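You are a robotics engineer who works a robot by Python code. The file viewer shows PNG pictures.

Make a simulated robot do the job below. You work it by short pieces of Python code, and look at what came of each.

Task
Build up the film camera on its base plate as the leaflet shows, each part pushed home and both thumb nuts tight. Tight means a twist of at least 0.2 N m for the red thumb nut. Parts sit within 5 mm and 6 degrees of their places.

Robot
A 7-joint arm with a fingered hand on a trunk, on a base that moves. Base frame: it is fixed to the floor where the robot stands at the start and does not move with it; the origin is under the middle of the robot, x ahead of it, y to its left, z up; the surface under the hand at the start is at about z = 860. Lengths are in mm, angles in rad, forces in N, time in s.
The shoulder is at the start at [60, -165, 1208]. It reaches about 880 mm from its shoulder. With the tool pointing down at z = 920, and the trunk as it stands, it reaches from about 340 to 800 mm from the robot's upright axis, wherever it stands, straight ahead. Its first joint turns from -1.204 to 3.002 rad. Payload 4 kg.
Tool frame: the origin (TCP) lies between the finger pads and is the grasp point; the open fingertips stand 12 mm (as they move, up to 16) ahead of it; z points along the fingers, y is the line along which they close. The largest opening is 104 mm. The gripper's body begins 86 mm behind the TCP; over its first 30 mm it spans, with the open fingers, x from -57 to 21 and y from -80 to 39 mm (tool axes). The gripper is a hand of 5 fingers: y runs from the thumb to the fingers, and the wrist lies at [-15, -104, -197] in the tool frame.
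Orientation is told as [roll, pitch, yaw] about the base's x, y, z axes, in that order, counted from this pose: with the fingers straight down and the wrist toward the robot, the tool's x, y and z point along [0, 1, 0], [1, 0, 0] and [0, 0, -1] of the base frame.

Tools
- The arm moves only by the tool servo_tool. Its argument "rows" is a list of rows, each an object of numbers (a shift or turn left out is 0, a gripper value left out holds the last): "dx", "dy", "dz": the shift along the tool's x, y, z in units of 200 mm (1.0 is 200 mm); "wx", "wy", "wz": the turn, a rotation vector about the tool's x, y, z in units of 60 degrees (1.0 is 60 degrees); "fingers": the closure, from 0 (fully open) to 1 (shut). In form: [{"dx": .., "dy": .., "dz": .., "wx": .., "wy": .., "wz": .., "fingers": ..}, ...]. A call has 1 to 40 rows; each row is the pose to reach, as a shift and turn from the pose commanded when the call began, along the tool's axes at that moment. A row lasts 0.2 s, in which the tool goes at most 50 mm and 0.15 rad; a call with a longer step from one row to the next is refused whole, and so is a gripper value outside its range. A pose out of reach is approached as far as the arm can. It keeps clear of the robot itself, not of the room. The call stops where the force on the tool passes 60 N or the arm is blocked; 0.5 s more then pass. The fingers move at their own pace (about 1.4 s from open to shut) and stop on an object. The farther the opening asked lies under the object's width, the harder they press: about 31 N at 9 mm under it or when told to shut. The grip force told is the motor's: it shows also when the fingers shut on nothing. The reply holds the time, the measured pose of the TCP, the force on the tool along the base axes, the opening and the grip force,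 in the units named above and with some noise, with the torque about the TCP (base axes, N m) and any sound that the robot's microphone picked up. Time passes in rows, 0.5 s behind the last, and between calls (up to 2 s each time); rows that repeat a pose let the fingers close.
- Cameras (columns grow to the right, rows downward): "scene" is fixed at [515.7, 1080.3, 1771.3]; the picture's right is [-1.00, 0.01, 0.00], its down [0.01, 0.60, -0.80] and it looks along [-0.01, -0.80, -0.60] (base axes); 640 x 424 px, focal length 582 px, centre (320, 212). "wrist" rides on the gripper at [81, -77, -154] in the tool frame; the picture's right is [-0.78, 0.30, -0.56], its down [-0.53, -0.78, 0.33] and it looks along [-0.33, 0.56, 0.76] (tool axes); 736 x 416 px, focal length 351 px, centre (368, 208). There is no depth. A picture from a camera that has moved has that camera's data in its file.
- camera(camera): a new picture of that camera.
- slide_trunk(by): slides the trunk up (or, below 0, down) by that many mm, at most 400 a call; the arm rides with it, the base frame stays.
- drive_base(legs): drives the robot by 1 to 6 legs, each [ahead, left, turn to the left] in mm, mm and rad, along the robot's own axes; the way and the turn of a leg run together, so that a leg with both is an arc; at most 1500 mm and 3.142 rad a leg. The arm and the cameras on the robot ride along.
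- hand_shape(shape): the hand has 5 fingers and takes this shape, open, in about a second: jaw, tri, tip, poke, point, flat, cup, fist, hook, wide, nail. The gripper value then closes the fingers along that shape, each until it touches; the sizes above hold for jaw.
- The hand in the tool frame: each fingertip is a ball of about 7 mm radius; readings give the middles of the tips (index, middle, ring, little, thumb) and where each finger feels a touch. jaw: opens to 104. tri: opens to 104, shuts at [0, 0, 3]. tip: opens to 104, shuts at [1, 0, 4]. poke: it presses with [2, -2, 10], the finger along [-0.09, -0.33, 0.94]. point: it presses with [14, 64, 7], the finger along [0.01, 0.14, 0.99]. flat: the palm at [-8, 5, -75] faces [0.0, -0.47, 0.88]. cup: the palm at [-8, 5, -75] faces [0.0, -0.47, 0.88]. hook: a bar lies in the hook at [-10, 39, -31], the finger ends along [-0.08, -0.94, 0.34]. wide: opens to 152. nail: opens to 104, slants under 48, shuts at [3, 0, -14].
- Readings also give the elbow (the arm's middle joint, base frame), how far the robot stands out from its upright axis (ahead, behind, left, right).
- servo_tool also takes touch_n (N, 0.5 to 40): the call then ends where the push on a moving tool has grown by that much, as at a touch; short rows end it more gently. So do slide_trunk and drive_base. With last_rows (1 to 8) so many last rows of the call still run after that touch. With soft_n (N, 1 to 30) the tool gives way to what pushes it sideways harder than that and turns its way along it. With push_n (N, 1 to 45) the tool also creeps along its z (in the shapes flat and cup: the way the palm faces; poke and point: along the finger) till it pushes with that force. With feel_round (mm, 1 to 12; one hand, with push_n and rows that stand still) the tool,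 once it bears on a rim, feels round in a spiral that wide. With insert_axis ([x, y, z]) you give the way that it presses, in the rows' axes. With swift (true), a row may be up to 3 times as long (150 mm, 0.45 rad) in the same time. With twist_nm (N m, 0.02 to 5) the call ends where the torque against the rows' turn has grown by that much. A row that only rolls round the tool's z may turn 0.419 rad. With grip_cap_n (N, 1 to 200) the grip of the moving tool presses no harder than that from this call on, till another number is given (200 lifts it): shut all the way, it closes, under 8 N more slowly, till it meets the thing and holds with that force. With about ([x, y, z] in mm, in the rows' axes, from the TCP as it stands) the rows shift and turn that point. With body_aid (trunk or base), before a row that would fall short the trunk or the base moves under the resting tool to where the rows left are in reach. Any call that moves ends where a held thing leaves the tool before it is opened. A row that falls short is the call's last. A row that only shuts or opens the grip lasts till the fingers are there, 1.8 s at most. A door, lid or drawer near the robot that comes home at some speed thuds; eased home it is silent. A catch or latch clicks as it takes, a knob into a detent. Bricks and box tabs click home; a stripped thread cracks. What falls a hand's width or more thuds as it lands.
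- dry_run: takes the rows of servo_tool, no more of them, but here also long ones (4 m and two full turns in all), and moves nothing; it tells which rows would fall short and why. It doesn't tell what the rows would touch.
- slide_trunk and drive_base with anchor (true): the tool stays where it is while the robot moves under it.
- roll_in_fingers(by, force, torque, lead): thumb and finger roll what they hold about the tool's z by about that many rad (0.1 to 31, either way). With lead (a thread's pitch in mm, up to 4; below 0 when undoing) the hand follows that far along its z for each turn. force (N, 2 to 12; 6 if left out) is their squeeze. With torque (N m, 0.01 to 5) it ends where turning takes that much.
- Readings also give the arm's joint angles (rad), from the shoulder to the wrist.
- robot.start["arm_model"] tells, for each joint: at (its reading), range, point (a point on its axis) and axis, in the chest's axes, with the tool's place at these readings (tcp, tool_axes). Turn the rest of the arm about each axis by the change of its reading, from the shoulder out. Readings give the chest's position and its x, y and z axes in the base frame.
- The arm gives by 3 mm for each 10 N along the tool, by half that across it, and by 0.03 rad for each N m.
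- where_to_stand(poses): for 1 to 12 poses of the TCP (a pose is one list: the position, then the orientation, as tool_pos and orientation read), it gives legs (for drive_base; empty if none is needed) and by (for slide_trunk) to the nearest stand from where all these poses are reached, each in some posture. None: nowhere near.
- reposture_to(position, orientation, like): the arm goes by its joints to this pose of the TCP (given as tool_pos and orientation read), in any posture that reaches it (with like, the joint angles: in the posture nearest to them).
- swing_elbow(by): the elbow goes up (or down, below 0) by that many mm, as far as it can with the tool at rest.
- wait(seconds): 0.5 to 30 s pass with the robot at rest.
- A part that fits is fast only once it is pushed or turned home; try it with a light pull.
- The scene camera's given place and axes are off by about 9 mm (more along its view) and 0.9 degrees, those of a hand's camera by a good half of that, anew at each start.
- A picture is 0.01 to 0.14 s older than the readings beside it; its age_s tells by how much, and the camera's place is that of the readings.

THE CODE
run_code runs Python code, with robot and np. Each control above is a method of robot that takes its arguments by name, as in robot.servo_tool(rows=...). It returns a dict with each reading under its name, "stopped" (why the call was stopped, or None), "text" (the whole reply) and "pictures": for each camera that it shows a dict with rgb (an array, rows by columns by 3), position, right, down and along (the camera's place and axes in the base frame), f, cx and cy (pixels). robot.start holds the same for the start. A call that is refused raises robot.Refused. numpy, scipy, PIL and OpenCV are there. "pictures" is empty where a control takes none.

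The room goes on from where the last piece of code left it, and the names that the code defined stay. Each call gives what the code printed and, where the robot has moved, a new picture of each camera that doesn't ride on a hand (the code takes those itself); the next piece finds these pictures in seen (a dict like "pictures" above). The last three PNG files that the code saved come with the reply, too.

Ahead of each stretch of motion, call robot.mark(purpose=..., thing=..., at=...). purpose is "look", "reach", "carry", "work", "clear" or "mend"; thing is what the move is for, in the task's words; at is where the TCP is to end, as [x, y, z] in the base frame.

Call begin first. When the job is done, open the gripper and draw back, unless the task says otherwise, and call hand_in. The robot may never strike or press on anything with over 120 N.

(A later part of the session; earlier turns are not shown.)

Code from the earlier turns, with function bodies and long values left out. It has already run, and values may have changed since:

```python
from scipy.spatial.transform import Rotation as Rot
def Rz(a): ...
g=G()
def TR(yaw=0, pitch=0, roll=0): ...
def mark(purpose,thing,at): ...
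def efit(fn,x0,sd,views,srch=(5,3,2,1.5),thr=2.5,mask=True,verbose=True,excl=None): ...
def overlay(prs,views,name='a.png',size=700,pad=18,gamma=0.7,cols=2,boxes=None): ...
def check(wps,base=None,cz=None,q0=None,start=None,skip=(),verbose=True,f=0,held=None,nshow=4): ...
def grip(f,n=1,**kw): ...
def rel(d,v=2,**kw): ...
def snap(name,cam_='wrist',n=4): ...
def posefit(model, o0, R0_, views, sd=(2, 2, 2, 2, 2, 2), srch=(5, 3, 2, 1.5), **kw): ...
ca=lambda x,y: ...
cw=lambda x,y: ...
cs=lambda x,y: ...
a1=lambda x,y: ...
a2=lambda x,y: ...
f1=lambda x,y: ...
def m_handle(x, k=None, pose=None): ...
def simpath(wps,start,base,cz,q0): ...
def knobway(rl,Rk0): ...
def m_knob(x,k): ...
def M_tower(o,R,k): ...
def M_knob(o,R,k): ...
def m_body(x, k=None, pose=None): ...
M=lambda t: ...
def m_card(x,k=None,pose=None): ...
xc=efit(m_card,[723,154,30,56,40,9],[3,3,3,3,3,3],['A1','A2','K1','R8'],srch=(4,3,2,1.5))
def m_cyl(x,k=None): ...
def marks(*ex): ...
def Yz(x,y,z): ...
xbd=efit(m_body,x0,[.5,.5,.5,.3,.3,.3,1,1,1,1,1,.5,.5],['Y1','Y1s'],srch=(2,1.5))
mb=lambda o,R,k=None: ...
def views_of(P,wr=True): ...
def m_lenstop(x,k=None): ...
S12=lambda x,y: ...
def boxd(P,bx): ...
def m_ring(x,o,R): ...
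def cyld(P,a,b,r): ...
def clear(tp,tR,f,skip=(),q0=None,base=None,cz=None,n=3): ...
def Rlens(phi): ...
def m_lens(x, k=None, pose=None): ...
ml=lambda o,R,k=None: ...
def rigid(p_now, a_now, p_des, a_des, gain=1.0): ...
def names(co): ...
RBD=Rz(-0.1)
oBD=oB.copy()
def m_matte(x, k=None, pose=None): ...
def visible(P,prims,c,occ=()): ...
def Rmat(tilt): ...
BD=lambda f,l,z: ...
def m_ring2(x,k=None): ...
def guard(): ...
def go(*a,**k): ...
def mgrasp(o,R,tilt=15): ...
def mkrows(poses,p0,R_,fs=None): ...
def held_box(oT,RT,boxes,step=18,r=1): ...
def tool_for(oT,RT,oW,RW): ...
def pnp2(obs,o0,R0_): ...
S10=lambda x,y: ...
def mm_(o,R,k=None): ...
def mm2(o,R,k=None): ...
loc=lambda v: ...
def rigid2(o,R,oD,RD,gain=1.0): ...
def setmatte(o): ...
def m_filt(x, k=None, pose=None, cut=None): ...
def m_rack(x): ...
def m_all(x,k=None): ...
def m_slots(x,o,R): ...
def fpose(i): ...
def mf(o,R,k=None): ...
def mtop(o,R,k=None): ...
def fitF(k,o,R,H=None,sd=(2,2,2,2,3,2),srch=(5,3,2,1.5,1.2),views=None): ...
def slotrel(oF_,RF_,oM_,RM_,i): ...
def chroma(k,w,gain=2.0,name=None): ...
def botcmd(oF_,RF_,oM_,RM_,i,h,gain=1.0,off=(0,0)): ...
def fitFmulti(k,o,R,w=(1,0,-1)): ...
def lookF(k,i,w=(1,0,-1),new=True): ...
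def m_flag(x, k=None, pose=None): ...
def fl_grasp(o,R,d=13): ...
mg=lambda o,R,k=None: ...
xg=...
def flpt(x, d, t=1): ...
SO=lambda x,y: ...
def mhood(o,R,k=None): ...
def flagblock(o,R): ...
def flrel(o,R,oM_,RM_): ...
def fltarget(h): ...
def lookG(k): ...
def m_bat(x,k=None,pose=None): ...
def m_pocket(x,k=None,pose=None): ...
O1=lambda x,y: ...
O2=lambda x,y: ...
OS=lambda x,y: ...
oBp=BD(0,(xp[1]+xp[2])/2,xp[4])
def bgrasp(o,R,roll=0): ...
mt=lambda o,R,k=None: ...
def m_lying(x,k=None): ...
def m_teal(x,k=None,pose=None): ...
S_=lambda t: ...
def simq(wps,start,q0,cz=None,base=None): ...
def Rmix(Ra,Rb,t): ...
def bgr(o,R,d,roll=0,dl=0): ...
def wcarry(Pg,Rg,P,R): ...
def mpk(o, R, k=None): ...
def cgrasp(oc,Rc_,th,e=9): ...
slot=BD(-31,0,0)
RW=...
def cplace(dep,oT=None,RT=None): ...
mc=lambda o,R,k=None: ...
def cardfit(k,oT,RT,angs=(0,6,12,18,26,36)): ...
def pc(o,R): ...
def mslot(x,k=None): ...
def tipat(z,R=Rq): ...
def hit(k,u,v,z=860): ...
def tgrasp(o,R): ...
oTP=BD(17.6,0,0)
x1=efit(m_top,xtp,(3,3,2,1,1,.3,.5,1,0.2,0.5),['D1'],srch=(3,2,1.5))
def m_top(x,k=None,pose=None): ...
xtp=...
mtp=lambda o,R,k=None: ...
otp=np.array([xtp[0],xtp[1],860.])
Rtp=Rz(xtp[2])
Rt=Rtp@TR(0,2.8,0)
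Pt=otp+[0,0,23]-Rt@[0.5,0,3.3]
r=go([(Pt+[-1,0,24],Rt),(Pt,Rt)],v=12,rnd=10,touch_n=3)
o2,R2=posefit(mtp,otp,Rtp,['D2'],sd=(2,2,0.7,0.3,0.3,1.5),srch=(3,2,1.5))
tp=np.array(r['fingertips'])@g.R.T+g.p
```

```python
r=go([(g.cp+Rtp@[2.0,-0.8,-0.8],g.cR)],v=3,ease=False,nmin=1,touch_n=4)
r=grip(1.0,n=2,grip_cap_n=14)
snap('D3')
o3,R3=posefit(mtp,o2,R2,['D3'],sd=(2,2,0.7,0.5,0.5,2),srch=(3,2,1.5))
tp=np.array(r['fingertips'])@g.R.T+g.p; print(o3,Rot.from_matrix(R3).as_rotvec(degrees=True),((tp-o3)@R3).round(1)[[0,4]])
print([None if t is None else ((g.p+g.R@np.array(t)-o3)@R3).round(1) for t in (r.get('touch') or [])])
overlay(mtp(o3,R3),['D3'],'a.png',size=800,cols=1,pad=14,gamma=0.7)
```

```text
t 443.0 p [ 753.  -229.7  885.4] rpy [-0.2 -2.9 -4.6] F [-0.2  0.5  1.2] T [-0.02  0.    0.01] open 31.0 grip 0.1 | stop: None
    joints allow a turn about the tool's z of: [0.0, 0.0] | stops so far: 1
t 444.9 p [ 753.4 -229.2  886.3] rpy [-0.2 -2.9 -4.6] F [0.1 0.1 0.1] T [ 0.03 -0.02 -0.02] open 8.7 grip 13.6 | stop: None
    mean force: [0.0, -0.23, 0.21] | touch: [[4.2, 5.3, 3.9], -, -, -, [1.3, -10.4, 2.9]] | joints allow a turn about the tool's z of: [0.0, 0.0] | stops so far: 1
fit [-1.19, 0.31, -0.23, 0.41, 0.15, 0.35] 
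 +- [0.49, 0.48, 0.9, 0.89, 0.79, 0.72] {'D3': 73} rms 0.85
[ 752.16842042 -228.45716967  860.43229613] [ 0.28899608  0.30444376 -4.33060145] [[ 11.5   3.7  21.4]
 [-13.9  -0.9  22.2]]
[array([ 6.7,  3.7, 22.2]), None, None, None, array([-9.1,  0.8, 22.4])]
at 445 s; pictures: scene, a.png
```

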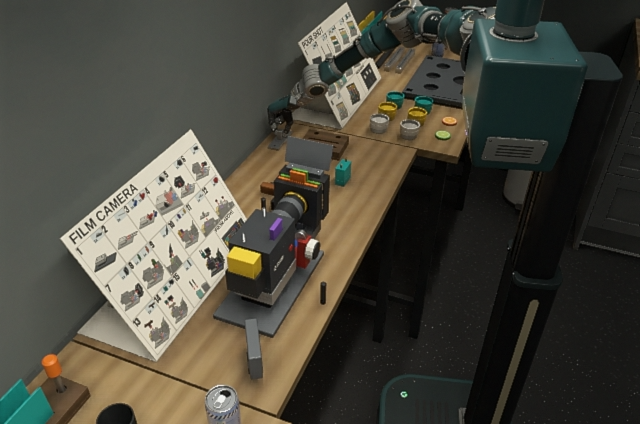

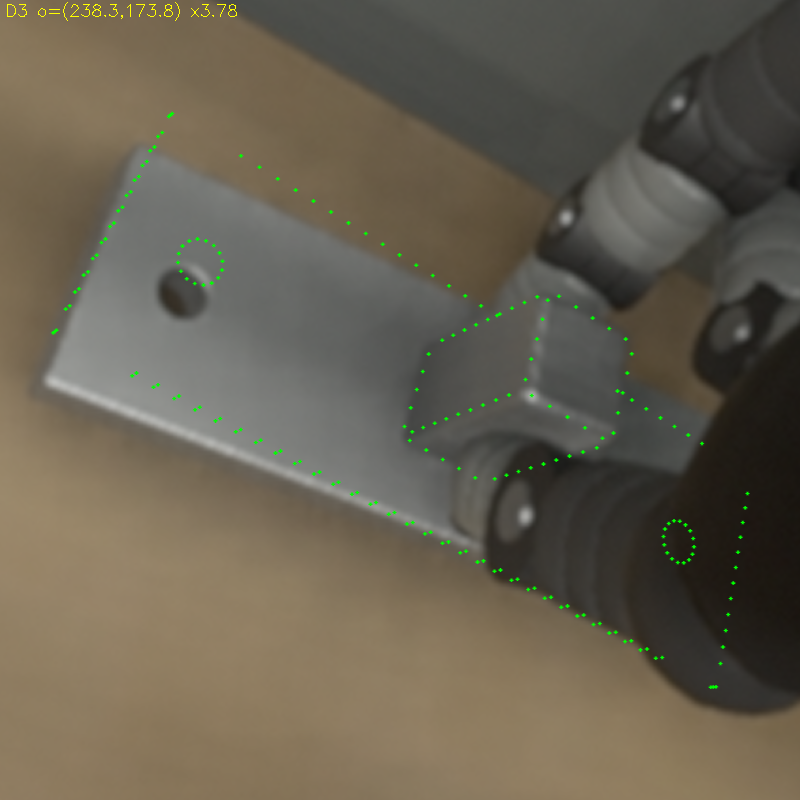

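```python
o3,R3=posefit(mtp,o3,Rz(3),['D3'],sd=(2,2,0.7,1,1,4),srch=(6,4,3,2,1.5))
print(o3,Rot.from_matrix(R3).as_rotvec(degrees=True))
print([None if t is None else ((g.p+g.R@np.array(t)-o3)@R3).round(1) for t in (r.get('touch') or [])])
oT3,RT3=g.R.T@(o3-g.p),g.R.T@R3
Pp,Rp_=tool_for(oT3,RT3,oTP,RBD)
mark('carry','top plate',Pp)
r=go([(g.cp+[-6,2,25],g.cR)],v=10)
snap('D4')
o4t,R4t=posefit(mtp,g.p+g.R@oT3,g.R@RT3,['D4'],sd=(1.5,1.5,1.5,3,3,3),srch=(6,4,3,2,1.5))
print(g.R.T@(o4t-g.p)-oT3,Rot.from_matrix(R4t).as_rotvec(degrees=True))
print([None if t is None else ((g.p+g.R@np.array(t)-o4t)@R4t).round(1) for t in (r.get('touch') or [])])
overlay(mtp(o4t,R4t),['D4'],'a.png',size=800,cols=1,pad=14,gamma=0.7)
```

```text
fit [0.28, -0.07, -0.62, -0.9, -0.0, -1.04] 
 +- [0.37, 0.38, 0.66, 1.06, 0.6, 0.5] {'D3': 119} rms 0.58
[ 752.44622942 -228.52831624  859.81247794] [-0.89719517  0.02037453  1.95627053]
[array([ 6.9,  2.5, 22.9]), None, None, None, array([-9.1,  1.4, 23.1])]
t 446.4 p [ 749.4 -228.3  911.8] rpy [-0.2 -2.9 -4.6] F [-0.4 -0.2 -0.5] T [-0.01 -0.02 -0.02] open 7.7 grip 13.7 | stop: None
    touch: [[3.7, 6.1, 4.4], -, -, -, [4.4, -10.6, 2.9]] | joints allow a turn about the tool's z of: [1.745, 0.0] | stops so far: 1
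fit [1.71, 1.74, 0.77, -1.67, -0.1, 3.79] 
 +- [0.78, 0.56, 1.58, 2.44, 1.28, 1.25] {'D4': 46} rms 0.71
[ 1.86350368  1.60344716 -0.6966121 ] [-2.56738745 -0.07849602  5.74370756]
[array([ 5.9, -0.8, 21.6]), None, None, None, array([-10.5,   2.9,  22.4])]
at 446 s; pictures: scene, a.png
```

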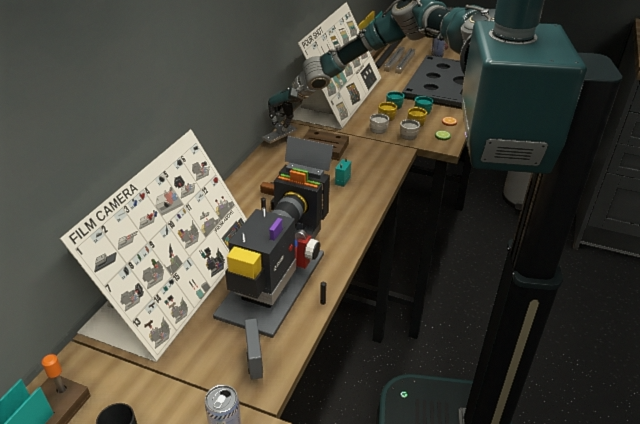

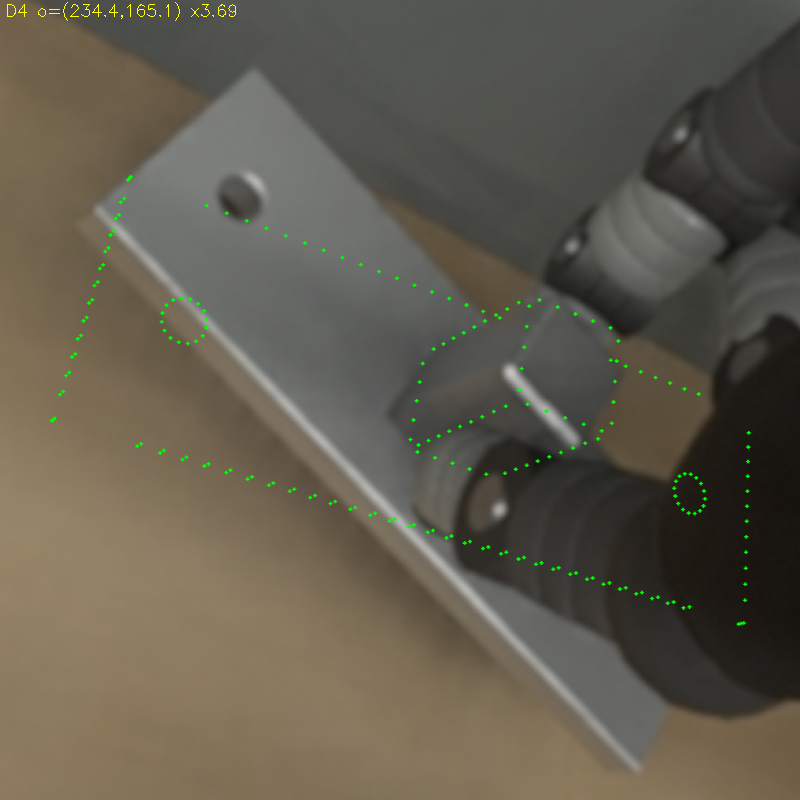

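```python
print(g.last['fingertips'])
o4t,R4t=posefit(mtp,g.p+g.R@oT3,Rz(-24),['D4'],sd=(2,2,1.5,3,3,5),srch=(8,5,3,2,1.5))
print(g.R.T@(o4t-g.p),Rot.from_matrix(R4t).as_rotvec(degrees=True))
tp=np.array(r['fingertips'])@g.R.T+g.p; print(((tp-o4t)@R4t).round(1)[[0,4]])
print([None if t is None else ((g.p+g.R@np.array(t)-o4t)@R4t).round(1) for t in (r.get('touch') or [])])
overlay(mtp(o4t,R4t),['D4'],'a.png',size=800,cols=1,pad=14,gamma=0.7)
```

```text
[[1.4, 10.0, 3.9], [-8.4, -3.2, -58.1], [-24.9, -3.8, -65.6], [-36.9, -6.0, -71.0], [6.3, -14.9, 2.5]]
fit [0.72, 4.62, 0.57, 2.18, 1.48, 2.85] 
 +- [0.34, 0.23, 0.54, 0.74, 0.55, 0.37] {'D4': 138} rms 0.71
[ 5.32392315 -1.97062707 25.82866734] [  1.83694857   1.91586809 -21.14944529]
[[ 10.6  -0.   22.9]
 [-14.7  -2.4  22.2]]
[array([ 6.3,  1.1, 22.1]), None, None, None, array([-10. ,  -3. ,  22.2])]
at 446 s; pictures: a.png
```

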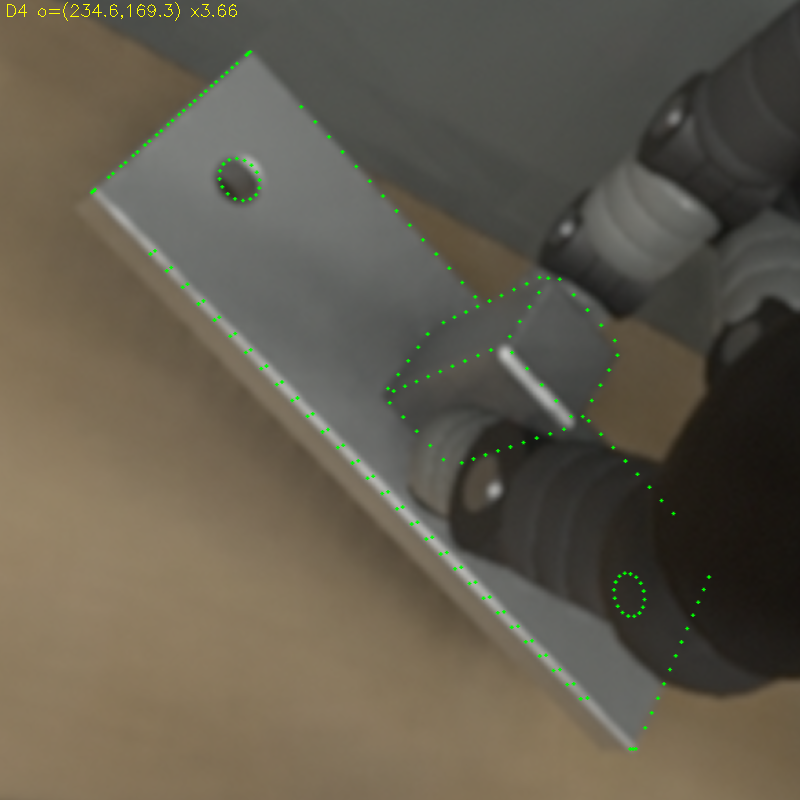

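```python
r=grip(1.0,n=4,grip_cap_n=7)
print(r['fingertips'])
def topfit(k,oT,RT,yaws=(0,8,16,-8),views=None):
    best=None
    import io,contextlib
    for y in yaws:
        buf=io.StringIO()
        with contextlib.redirect_stdout(buf):
            o,R=posefit(mtp,g.p+g.R@oT,Rz(y)@g.R@RT,[k],sd=(2,2,1.5,3,3,5),srch=(7,4,3,2,1.5))
        s=buf.getvalue(); n=int(s.split("': ")[1].split('}')[0]); rms=float(s.split('rms')[1]); sc=n/(0.5+rms)
        if best is None or sc>best[0]: best=(sc,o,R,n,rms)
    print('n,rms',best[3:],'oT',(g.R.T@(best[1]-g.p)).round(1),'rot',Rot.from_matrix(best[2]).as_rotvec(degrees=True).round(1))
    return best[1],best[2]
oT4,RT4=g.R.T@(o4t-g.p),g.R.T@R4t
snap('D5'); o5t,R5t=topfit('D5',oT4,RT4,(0,8,16,24,-8))
overlay(mtp(o5t,R5t),['D5'],'a.png',size=800,cols=1,pad=14,gamma=0.7)
```

```text
t 447.7 p [ 748.2 -227.8  911.3] rpy [-0.2 -2.9 -4.6] F [ 0.3  0.1 -1. ] T [-0.01 -0.03  0.03] open 9.3 grip 7.4 | stop: None
    mean force: [-0.03, 0.08, -0.91] | touch: [[1.2, 6.3, 4.1], -, -, -, [1.5, -9.9, 3.0]] | joints allow a turn about the tool's z of: [1.745, 0.0] | stops so far: 1
[[1.2, 10.8, 4.1], [-8.4, -3.2, -58.1], [-24.9, -3.8, -65.6], [-36.9, -6.0, -71.0], [2.8, -14.8, 2.6]]
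n,rms (129, 0.67) oT [ 4.  -1.3 26.3] rot [  1.1  -1.1 -12.9]
at 448 s; pictures: scene, a.png
```

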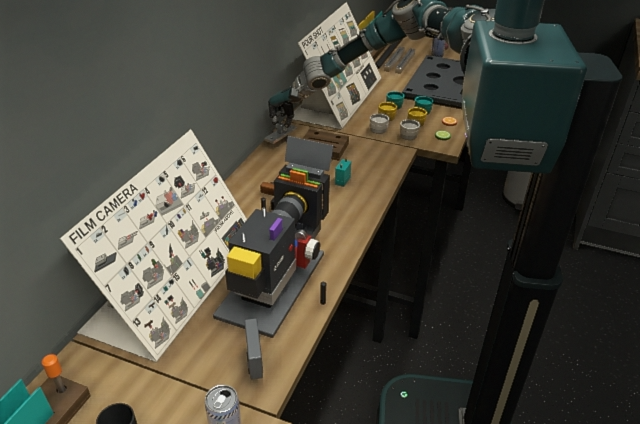

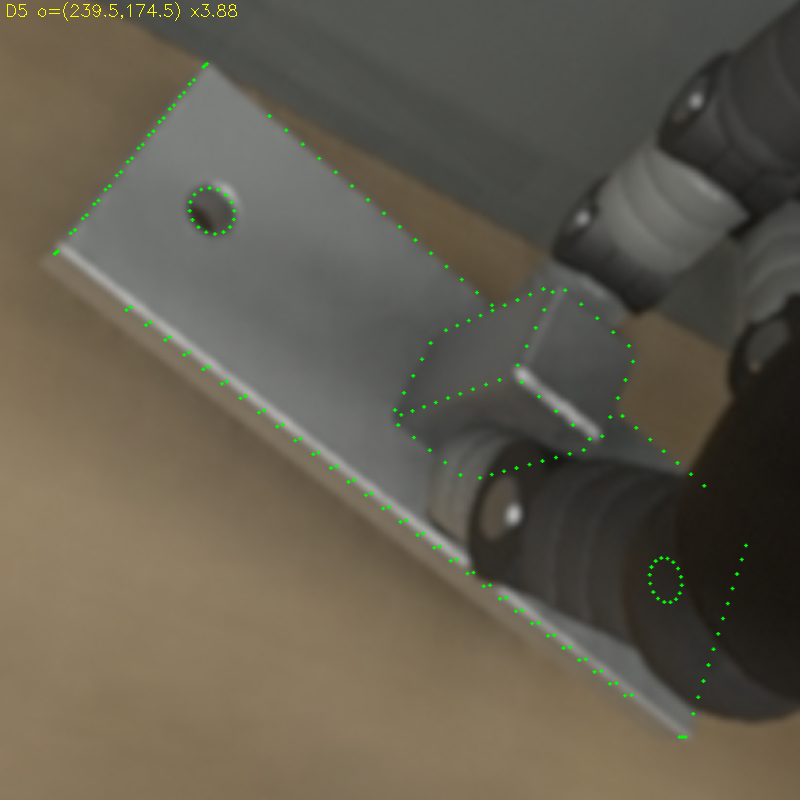

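```python
oT5,RT5=g.R.T@(o5t-g.p),g.R.T@R5t
oTP=BD(17.4,-0.3,0)
Pp,Rp_=tool_for(oT5,RT5,oTP,RBD)
Htop=held_box(oT5,RT5,[([-20,-60,0],[20,60,8])])
wb=[(g.cp+[-30,15,70],g.cR),(np.array([665,-40,1100]),TR(10,2.8,0)),(np.array([620,200,1160]),TR(14,2.8,0)),(Pp+[22,-22,72],Rp_),(Pp+[0,0,31],Rp_)]
check(wb,f=0.86,held=Htop,skip=('top',))
r=go(wb,v=32)
print(r['fingertips'],r.get('touch'))
snap('D6'); snap('D6s','scene',8)
o6t,R6t=topfit('D6',oT5,RT5)
studs=m_body(xbd,None,(oBD,RBD))[2:]
overlay(mtp(o6t,R6t)+studs,['D6','D6s'],'a.png',size=800,cols=2,pad=14,gamma=0.7)
print((o6t-oTP).round(1))
```

```text
ik err 0.000 margin (0.41, 6) q [ 1.56  0.18 -1.73  1.83  0.86 -1.59  1.81] elbow [ 497.   52. 1342.]
    arm [('wall', 60, 22, 0.0), ('leaf2_10', 91, 22, 0.0), ('leaf2_11', 91, 22, 0.0), ('leaf2_8', 91, 22, 0.0)]
    hand [('wall', 12, 5, 0.0), ('card', 31, 52, 0.97), ('stud1', 42, 52, 0.97), ('body', 45, 0, 0.97)]
    held [('stud1', 12, 8, 0.97), ('stud2', 12, 32, 0.97), ('wall', 21, 40, 0.0), ('card', 24, 12, 0.97)]
t 454.1 p [ 516.6  382.5 1097.4] rpy [-0.9 -1.7  8.3] F [-0.6 -0.  -1.4] T [0.   0.02 0.03] open 9.1 grip 6.9 | stop: None
    touch: [[2.3, 5.9, 4.1], -, -, -, [1.1, -9.4, 2.9]] | joints allow a turn about the tool's z of: [1.571, -4.189] | stops so far: 1
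[[2.0, 10.5, 5.0], [-8.4, -3.2, -58.1], [-24.9, -3.8, -65.6], [-36.9, -6.0, -71.0], [-0.1, -16.4, 2.8]] [[2.3, 5.9, 4.1], None, None, None, [1.1, -9.4, 2.9]]
n,rms (115, 0.83) oT [ 3.7 -4.7 23.5] rot [-2.   1.7 10.6]
[-3.   0.1 33.8]
at 454 s; pictures: scene, a.png
```

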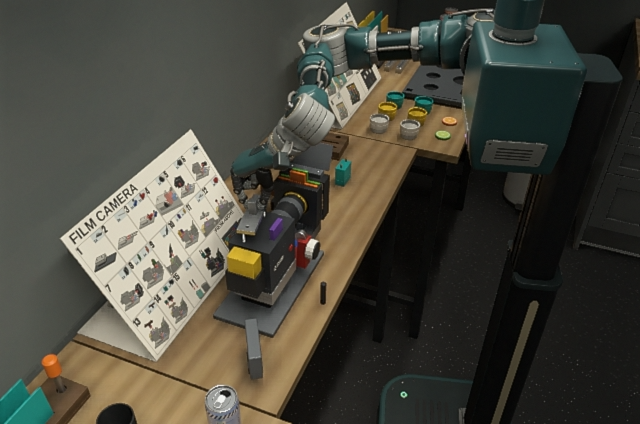

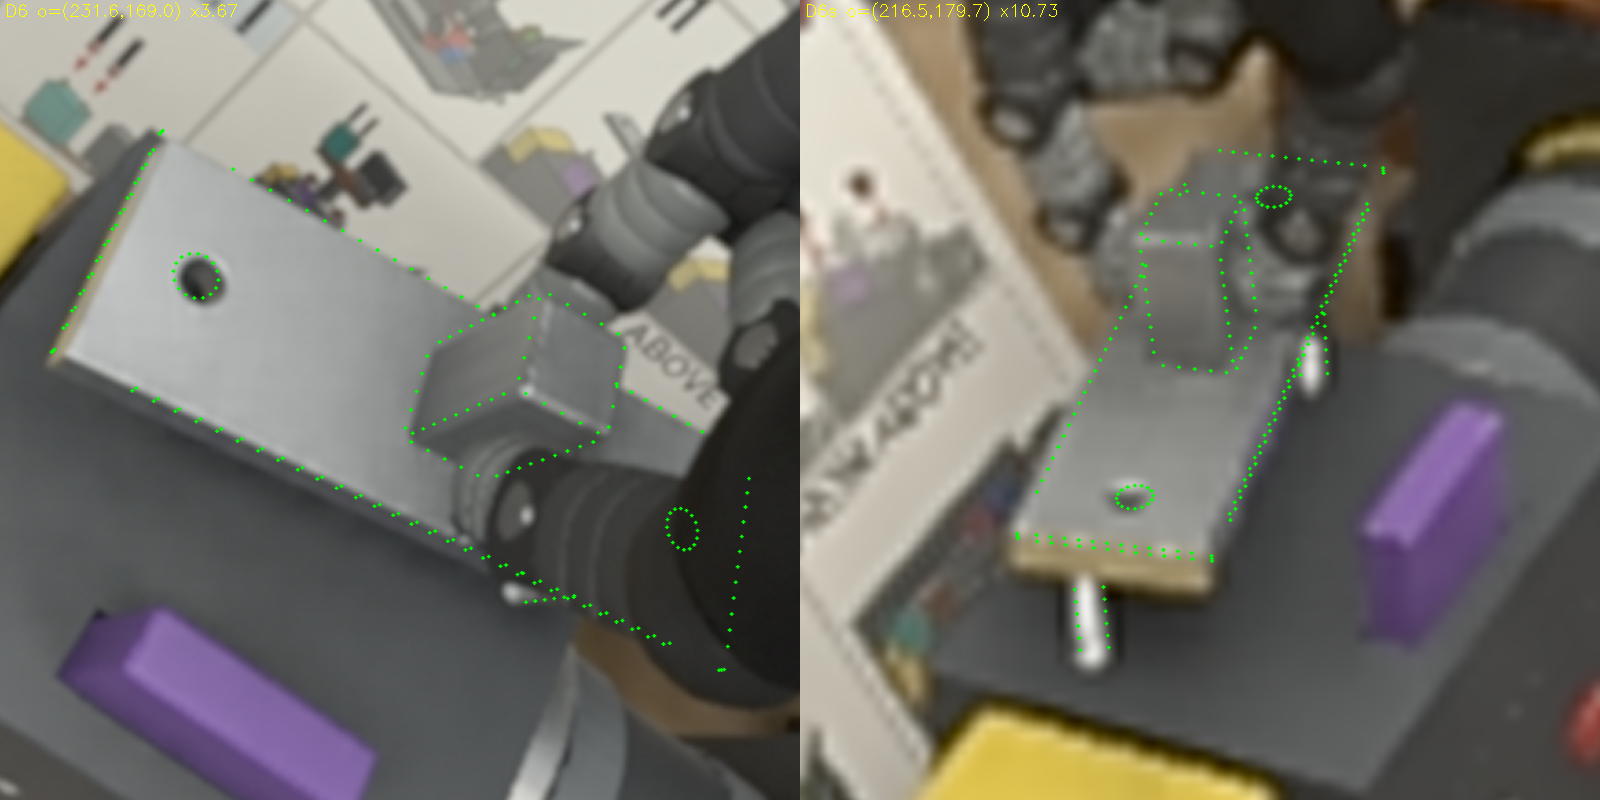

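```python
def m_top2(x,k=None,pose=None):
    f,l,yaw,L,W,t,pw,ph,hs,hr=x; o,R=pose
    return [('box',o,R,[-W/2,-L/2,0],[W/2,L/2,t]),('box',o,R,[-pw/2,-pw/2,t],[pw/2,pw/2,t+ph])]+[('circ',o+R@[0,s*hs,t+0.3],R[:,2],hr) for s in(-1,1)]
def fitall(x,k):
    o=o6t+x[:3]; R=Rot.from_rotvec(x[3:6],degrees=True).as_matrix()@R6t
    return m_top2(np.r_[0,0,0,x[6:11],45,x[11]],k,(o,R))
xx=efit(fitall,np.r_[np.zeros(6),115.5,35.5,8,15.3,28.5,3.5],[2,2,2,2,2,2,1.5,1,1,0.7,1.5,0.4],['D6','D6s'],srch=(3,2,1.5))
xtp2=np.r_[0,0,0,xx[6:11],45,xx[11]]
mtp=lambda o,R,k=None:m_top2(xtp2,k,(o,R))
o6b,R6b=o6t+xx[:3],Rot.from_rotvec(xx[3:6],degrees=True).as_matrix()@R6t
print((o6b-oTP).round(1),Rot.from_matrix(R6b).as_rotvec(degrees=True).round(1),g.R.T@(o6b-g.p))
def mst(x,k=None): return [('sil',BD(x[0],x[1],0),BD(x[0],x[1],18),x[4]),('sil',BD(x[2],x[3],0),BD(x[2],x[3],18),x[4])]
xs1=efit(mst,np.array([17.5,-45,17.5,45,2.8]),(1.5,1,1.5,1,0.5),['D0s','C0s','D0','C15'],srch=(2.5,2,1.5))
overlay(mtp(o6b,R6b)+mst(xs1),['D6','D6s'],'a.png',size=800,cols=2,pad=14,gamma=0.7)
overlay(mst(xs1),['D0s','D0'],'b.png',size=800,cols=2,pad=14,gamma=0.9)
```

```text
fit [2.01, -1.56, -2.92, 0.8, -1.14, 0.55, 116.36, 36.17, 7.68, 14.86, 30.27, 3.33] 
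 +- [0.33, 0.28, 0.78, 0.51, 0.74, 0.3, 0.59, 0.31, 0.56, 0.35, 0.65, 0.18] {'D6': 121, 'D6s': 203} rms 0.69
[-1.  -1.5 30.9] [-1.3  0.5 11.1] [ 1.87367565 -3.02696873 26.51087992]
fit [17.96, -45.43, 17.48, 45.36, 2.19] 
 +- [0.43, 0.42, 0.38, 0.63, 0.21] {'D0s': 24, 'C0s': 24, 'D0': 7, 'C15': 12} rms 0.44
at 454 s; pictures: a.png, b.png
```

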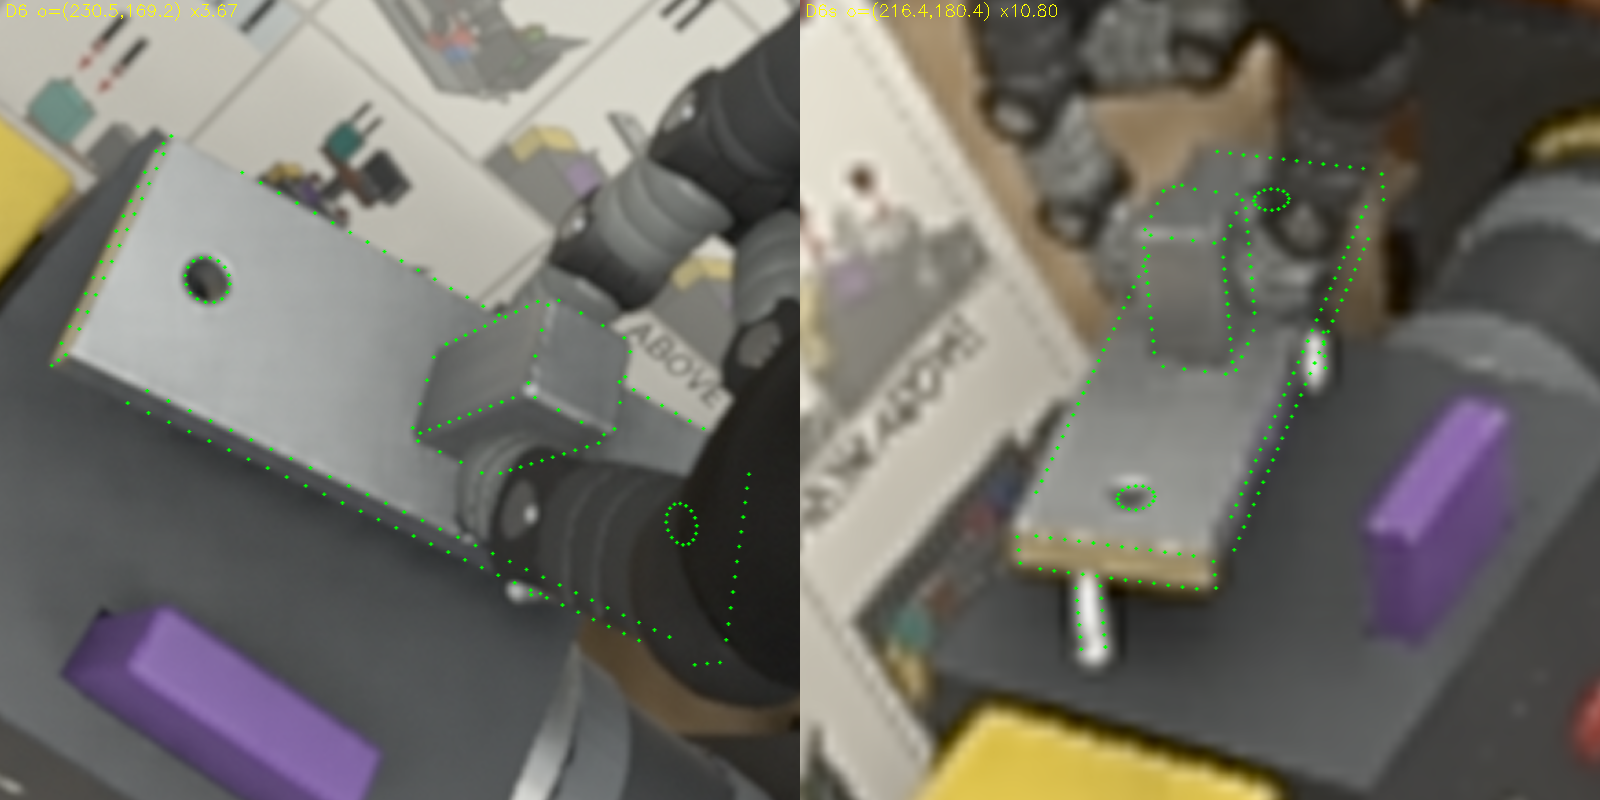

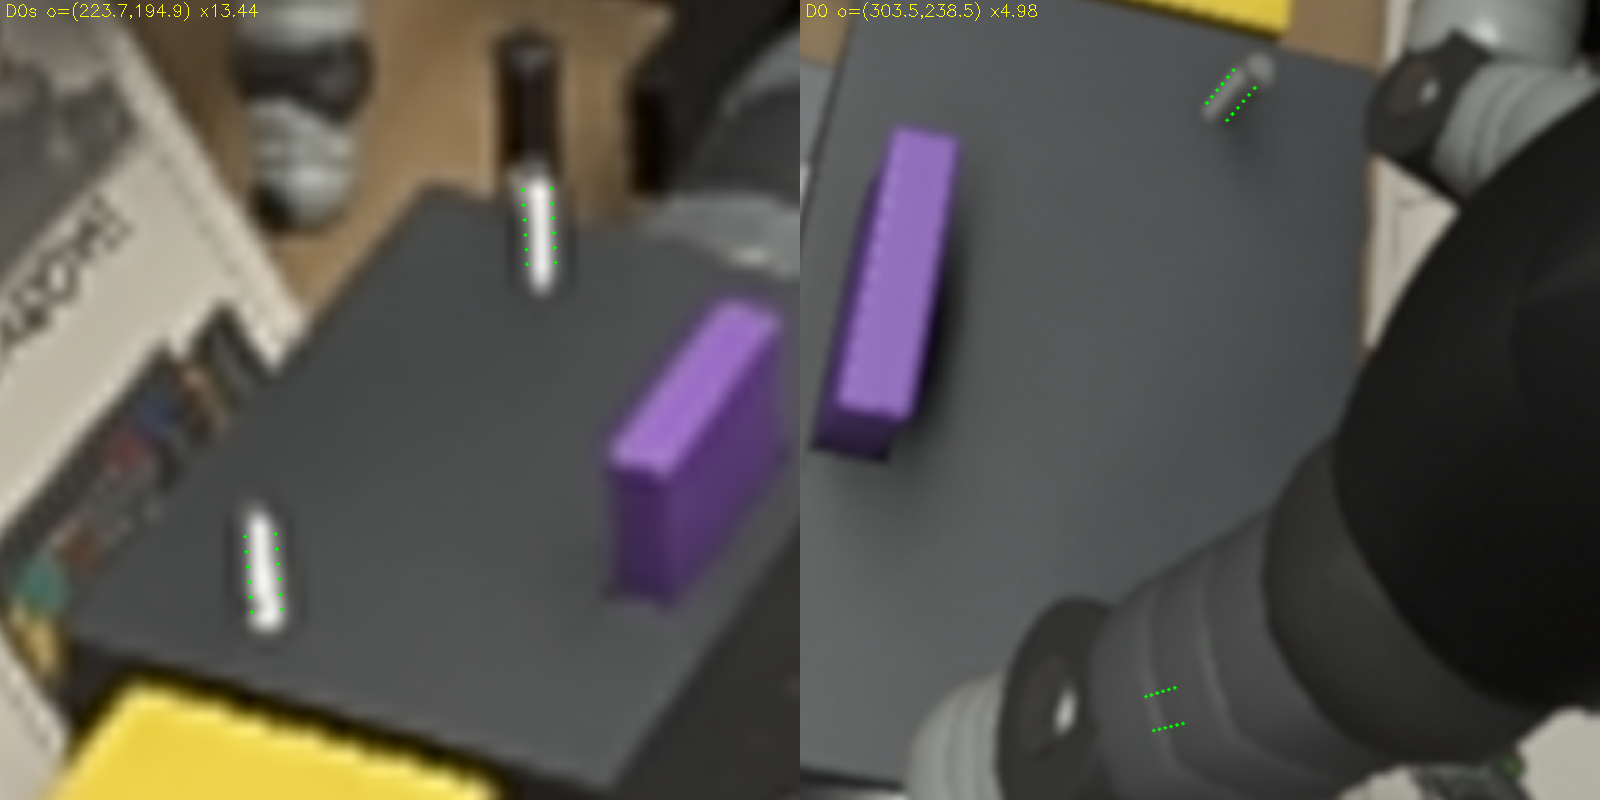

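```python
for z in (1058,1060,1062): print(hit('D0',303.5+460/4.98,238.5+68/4.98,z).round(1))
oTP=BD(17.7,0,0)
oT6t,RT6t=g.R.T@(o6b-g.p),g.R.T@R6b
Pd,Rd=rigid2(o6b,R6b,oTP+[0,0,24.5],RBD)
r=go([(Pd,Rd)],v=5,w=0.05,touch_n=2.5)
print(r['fingertips'])
snap('D7'); snap('D7s','scene',8)
o7t,R7t=topfit('D7',oT6t,RT6t,(0,5,-5))
o7t,R7t=posefit(mtp,o7t,R7t,['D7','D7s'],sd=(2,2,2,2,2,2),srch=(3,2,1.5))
def ptp(o,R): return ('holes',[((o+R@[0,s*45,0]-oTP)@RBD-[0,s*45,0]).round(2) for s in(-1,1)],'rot',Rot.from_matrix(R@RBD.T).as_rotvec(degrees=True).round(2))
print(ptp(o7t,R7t))
overlay(mtp(o7t,R7t)+mst(xs1),['D7','D7s'],'a.png',size=800,cols=2,pad=14,gamma=0.7)
```

```text
[ 517.3  432.3 1058. ]
[ 516.7  431.3 1060. ]
[ 516.1  430.3 1062. ]
t 455.8 p [ 517.3  384.3 1090.2] rpy [ 0.2 -2.1 -3.2] F [-0.4  0.  -0.4] T [-0.03 -0.   -0.02] open 9.0 grip 6.8 | stop: None
    touch: [[2.1, 5.7, 5.1], -, -, -, [0.7, -10.2, 2.6]] | joints allow a turn about the tool's z of: [1.396, -4.363] | stops so far: 1
[[2.0, 10.5, 5.0], [-8.4, -3.2, -58.1], [-24.9, -3.8, -65.6], [-36.9, -6.0, -71.0], [1.7, -15.1, 3.1]]
n,rms (121, 0.57) oT [ 2.5 -2.5 26.8] rot [-0.5 -0.1 -1.4]
fit [-0.5, 0.25, 1.55, -0.47, -0.17, -0.05] 
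 +- [0.27, 0.2, 0.49, 0.54, 0.53, 0.33] {'D7': 122, 'D7s': 205} rms 0.63
('holes', [array([-0.99,  1.89, 25.78]), array([ 1.13,  1.85, 24.25])], 'rot', array([-0.98, -0.28, -1.35]))
at 456 s; pictures: scene, a.png
```

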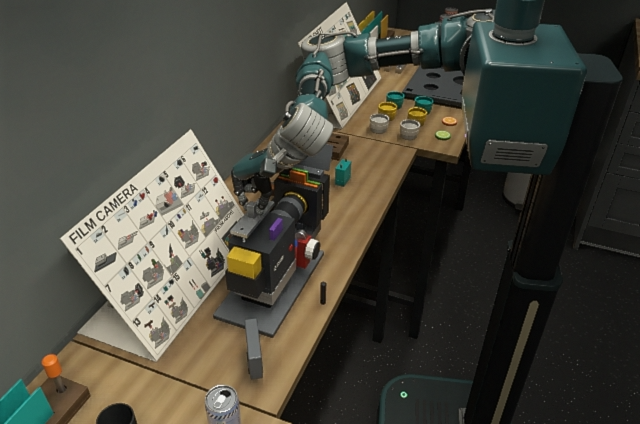

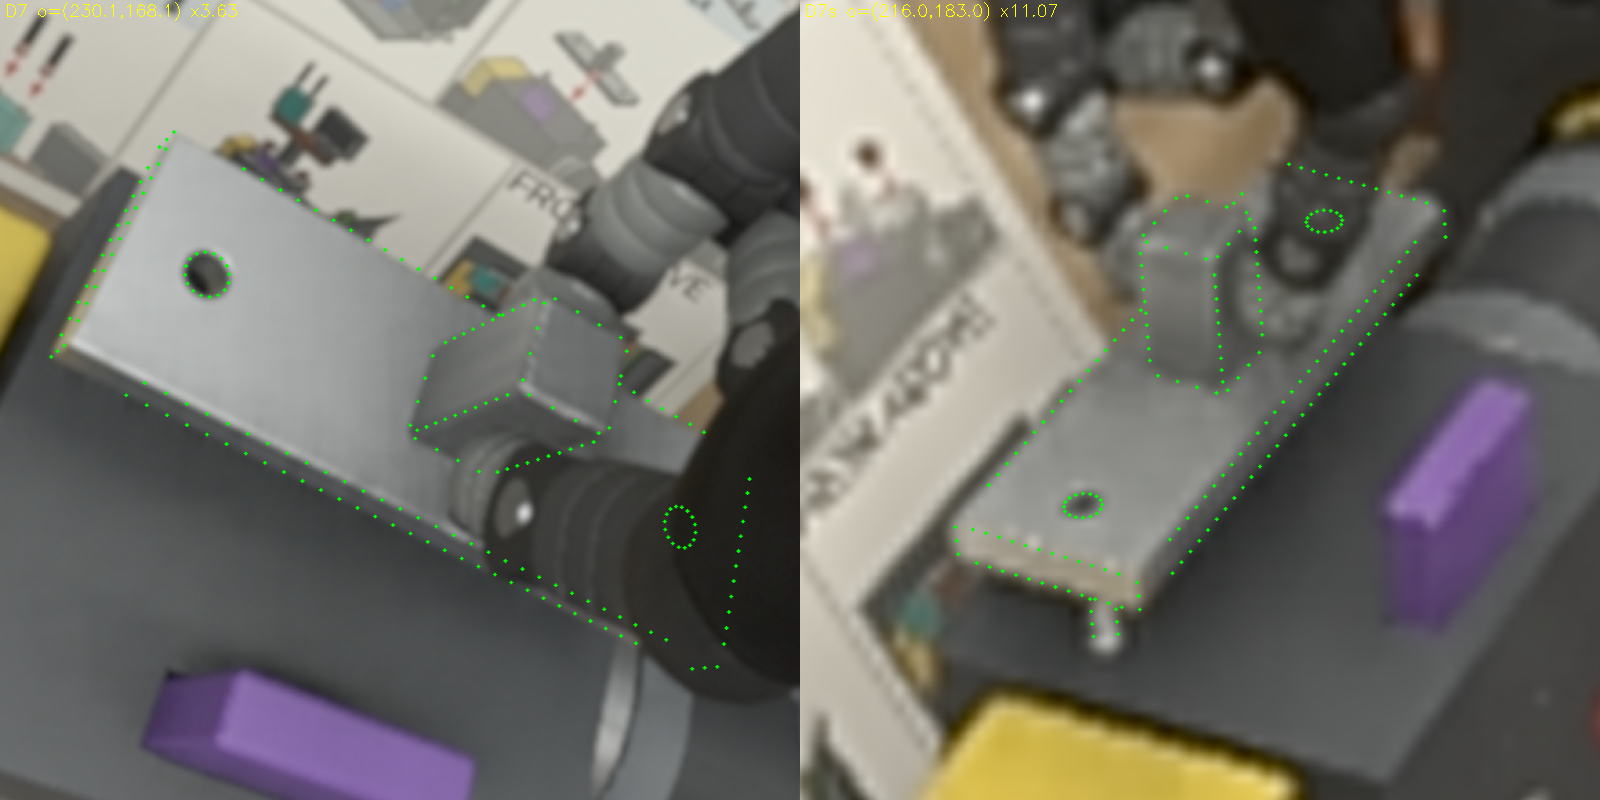

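```python
oCard=slot+RBD@[0.3,-0.3,0]+RW@[-xc[3]/2+29.5,0,0]
oCard,RCard=posefit(mc,oCard,RW,['D0','D0s','D6s','D7s','D6'],sd=(1,1,1,1,1,1),srch=(3,2,1.5)); print(oCard-slot)
def ref(x,k=None):
    d=x[:3]; return m_body(xbd,k,(oBD+d,RBD))[:1]+mc(oCard+d,RCard)+mt(oBp+d,RBD)
g.occ=[]
for k in ['D0','D6','D7','D7s']:
    efit(ref,np.zeros(3),(2,2,0.3),[k],srch=(3,2,1.5))
overlay(ref(np.zeros(3)),['D7'],'a.png',size=1000,cols=1,pad=4,gamma=0.7)
```

```text
fit [0.24, -0.64, -0.74, -1.2, -0.4, 0.78] 
 +- [0.14, 0.33, 0.54, 0.77, 0.33, 0.43] {'D0': 75, 'D0s': 75, 'D6s': 78, 'D7s': 77, 'D6': 47} rms 0.62
[ 0.54024273 -0.94513453 -2.41056336]
fit [0.58, 1.05, -0.36] 
 +- [0.11, 0.15, 0.34] {'D0': 333} rms 0.81
fit [-0.92, -0.48, -0.4] 
 +- [0.1, 0.07, 0.3] {'D6': 296} rms 0.74
fit [-0.16, 0.31, -0.3] 
 +- [0.09, 0.09, 0.31] {'D7': 271} rms 0.81
fit [0.37, 0.04, -0.06] 
 +- [0.39, 0.67, 0.58] {'D7s': 387} rms 0.53
at 456 s; pictures: a.png
```

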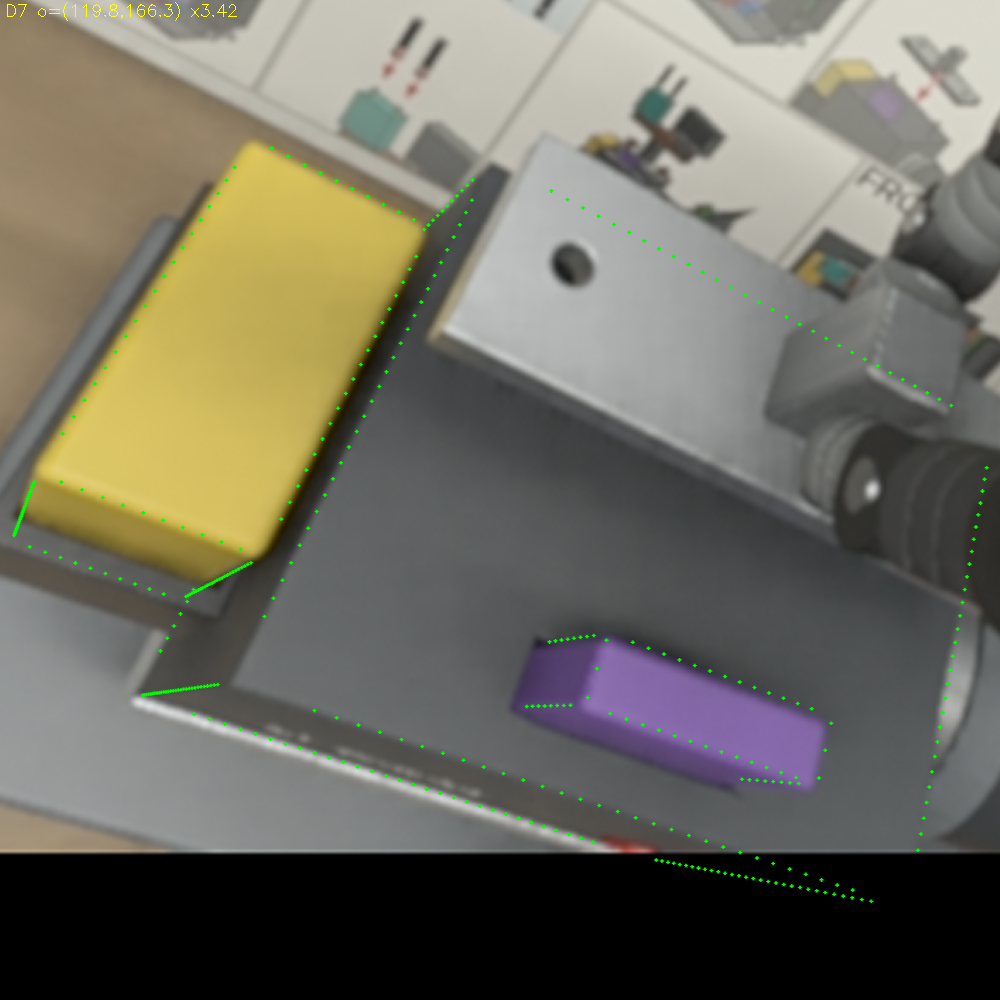

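```python
oT7t,RT7t=g.R.T@(o7t-g.p),g.R.T@R7t
Pd,Rd=rigid2(o7t,R7t,oTP+[0,0.2,24.2],RBD)
r=go([(Pd,Rd)],v=3,w=0.05,ease=False,nmin=1,hold=1)
snap('D8'); snap('D8s','scene',8)
o8t,R8t=posefit(mtp,g.p+g.R@oT7t,g.R@RT7t,['D8','D8s'],sd=(2,2,2,2,2,2),srch=(4,3,2,1.5))
print(ptp(o8t,R8t)); efit(ref,np.zeros(3),(2,2,0.3),['D8'],srch=(3,2,1.5))
overlay(mtp(o8t,R8t)+mst(xs1),['D8','D8s'],'a.png',size=800,cols=2,pad=14,gamma=0.7)
```

```text
t 456.6 p [ 516.8  382.7 1090.5] rpy [ 0.8 -1.7 -1.8] F [ 0.6  0.2 -0.6] T [-0.01  0.05  0.01] open 9.0 grip 7.6 | stop: None
    touch: [[2.1, 5.5, 4.0], -, -, -, [0.7, -10.3, 3.8]] | joints allow a turn about the tool's z of: [1.396, -4.363] | stops so far: 1
fit [0.14, -0.77, -1.59, 0.39, 0.35, 0.0] 
 +- [0.26, 0.19, 0.47, 0.5, 0.56, 0.31] {'D8': 123, 'D8s': 197} rms 0.60
('holes', [array([-0.52, -0.29, 23.73]), array([-0.61, -0.29, 23.82])], 'rot', array([0.06, 0.5 , 0.05]))
fit [-0.25, 0.27, -0.13] 
 +- [0.08, 0.08, 0.31] {'D8': 286} rms 0.77
at 457 s; pictures: scene, a.png
```

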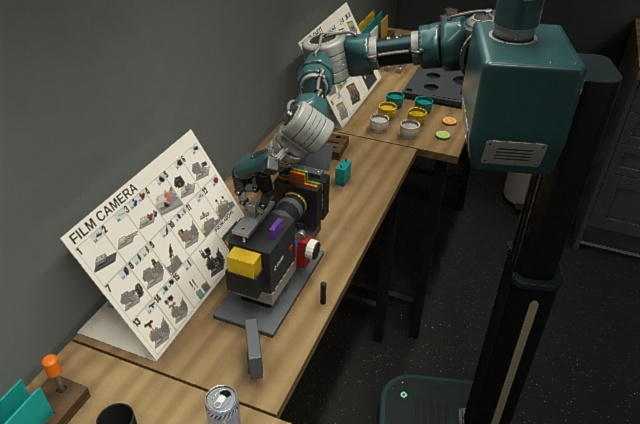

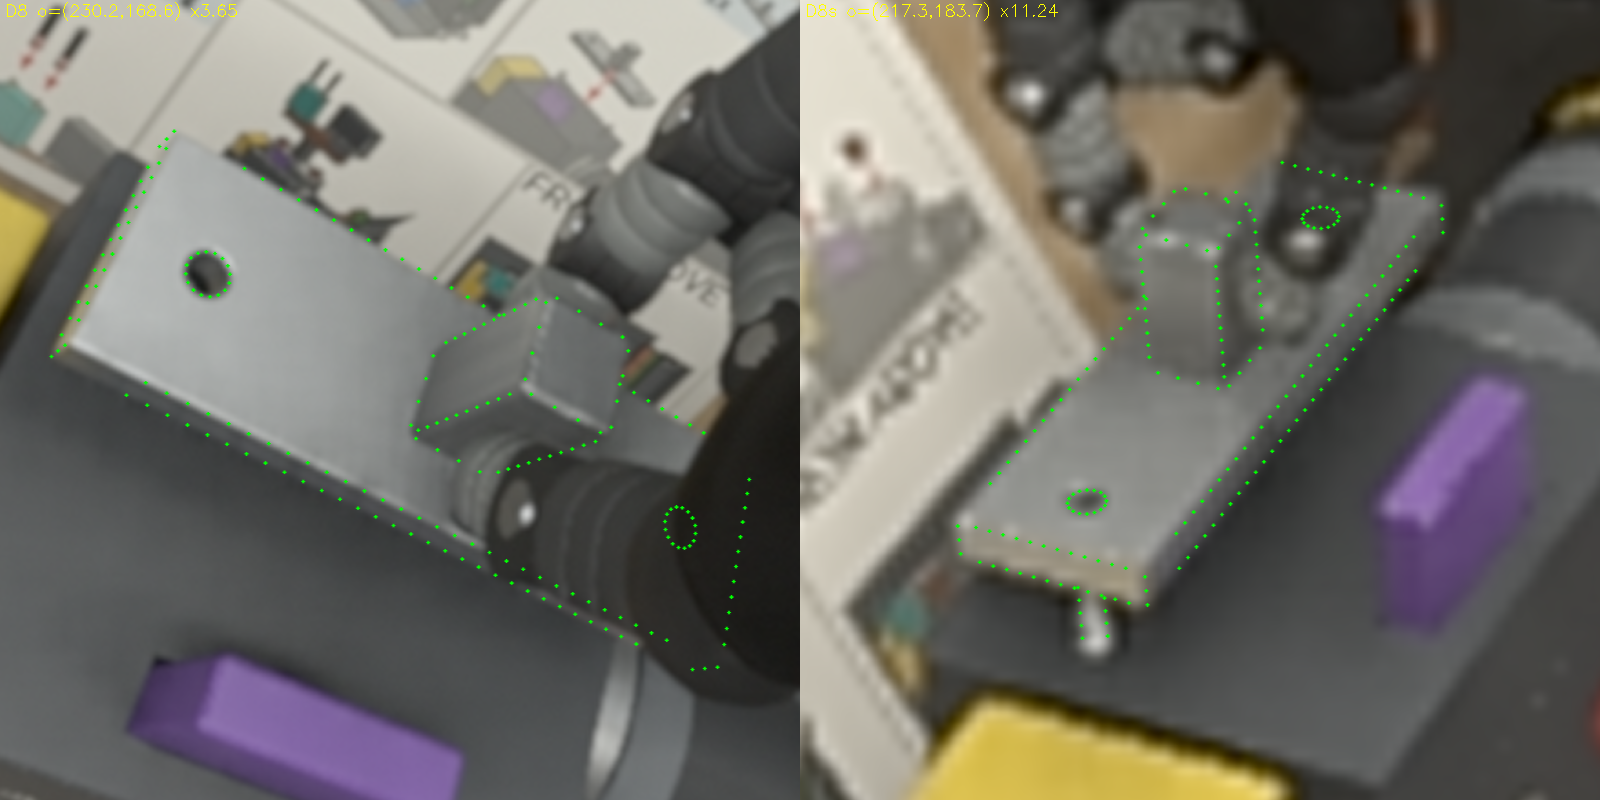

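```python
oT8t,RT8t=g.R.T@(o8t-g.p),g.R.T@R8t
r=rel([0.3,0.5,-9],v=2,touch_n=3)
snap('D9'); snap('D9s','scene',8)
o9t,R9t=posefit(mtp,g.p+g.R@oT8t,g.R@RT8t,['D9','D9s'],sd=(2,2,2,4,2,2),srch=(6,4,3,2,1.5))
print(ptp(o9t,R9t))
overlay(mtp(o9t,R9t)+mst(xs1),['D9','D9s'],'a.png',size=800,cols=2,pad=14,gamma=0.7)
```

```text
t 458.0 p [ 518.   382.3 1080. ] rpy [ 0.8 -1.7 -1.8] F [-0.9  0.1 -2. ] T [0.   0.   0.04] open 8.3 grip 7.5 | stop: None
    touch: [[1.2, 6.7, 4.2], -, -, -, [1.7, -9.1, 3.3]] | joints allow a turn about the tool's z of: [1.396, -4.363] | stops so far: 1
    tips [2.4, 11.2, 5.2] [2.3, -15.7, 3.9] [[1.2, 6.7, 4.2], None, None, None, [1.7, -9.1, 3.3]]
fit [-0.26, 0.85, 1.28, 0.27, 0.22, -0.49] 
 +- [0.28, 0.19, 0.52, 0.61, 0.54, 0.36] {'D9': 115, 'D9s': 200} rms 0.60
('holes', [array([-0.03,  0.17, 14.31]), array([ 0.66,  0.16, 14.81])], 'rot', array([ 0.32,  0.72, -0.44]))
at 458 s; pictures: scene, a.png
```

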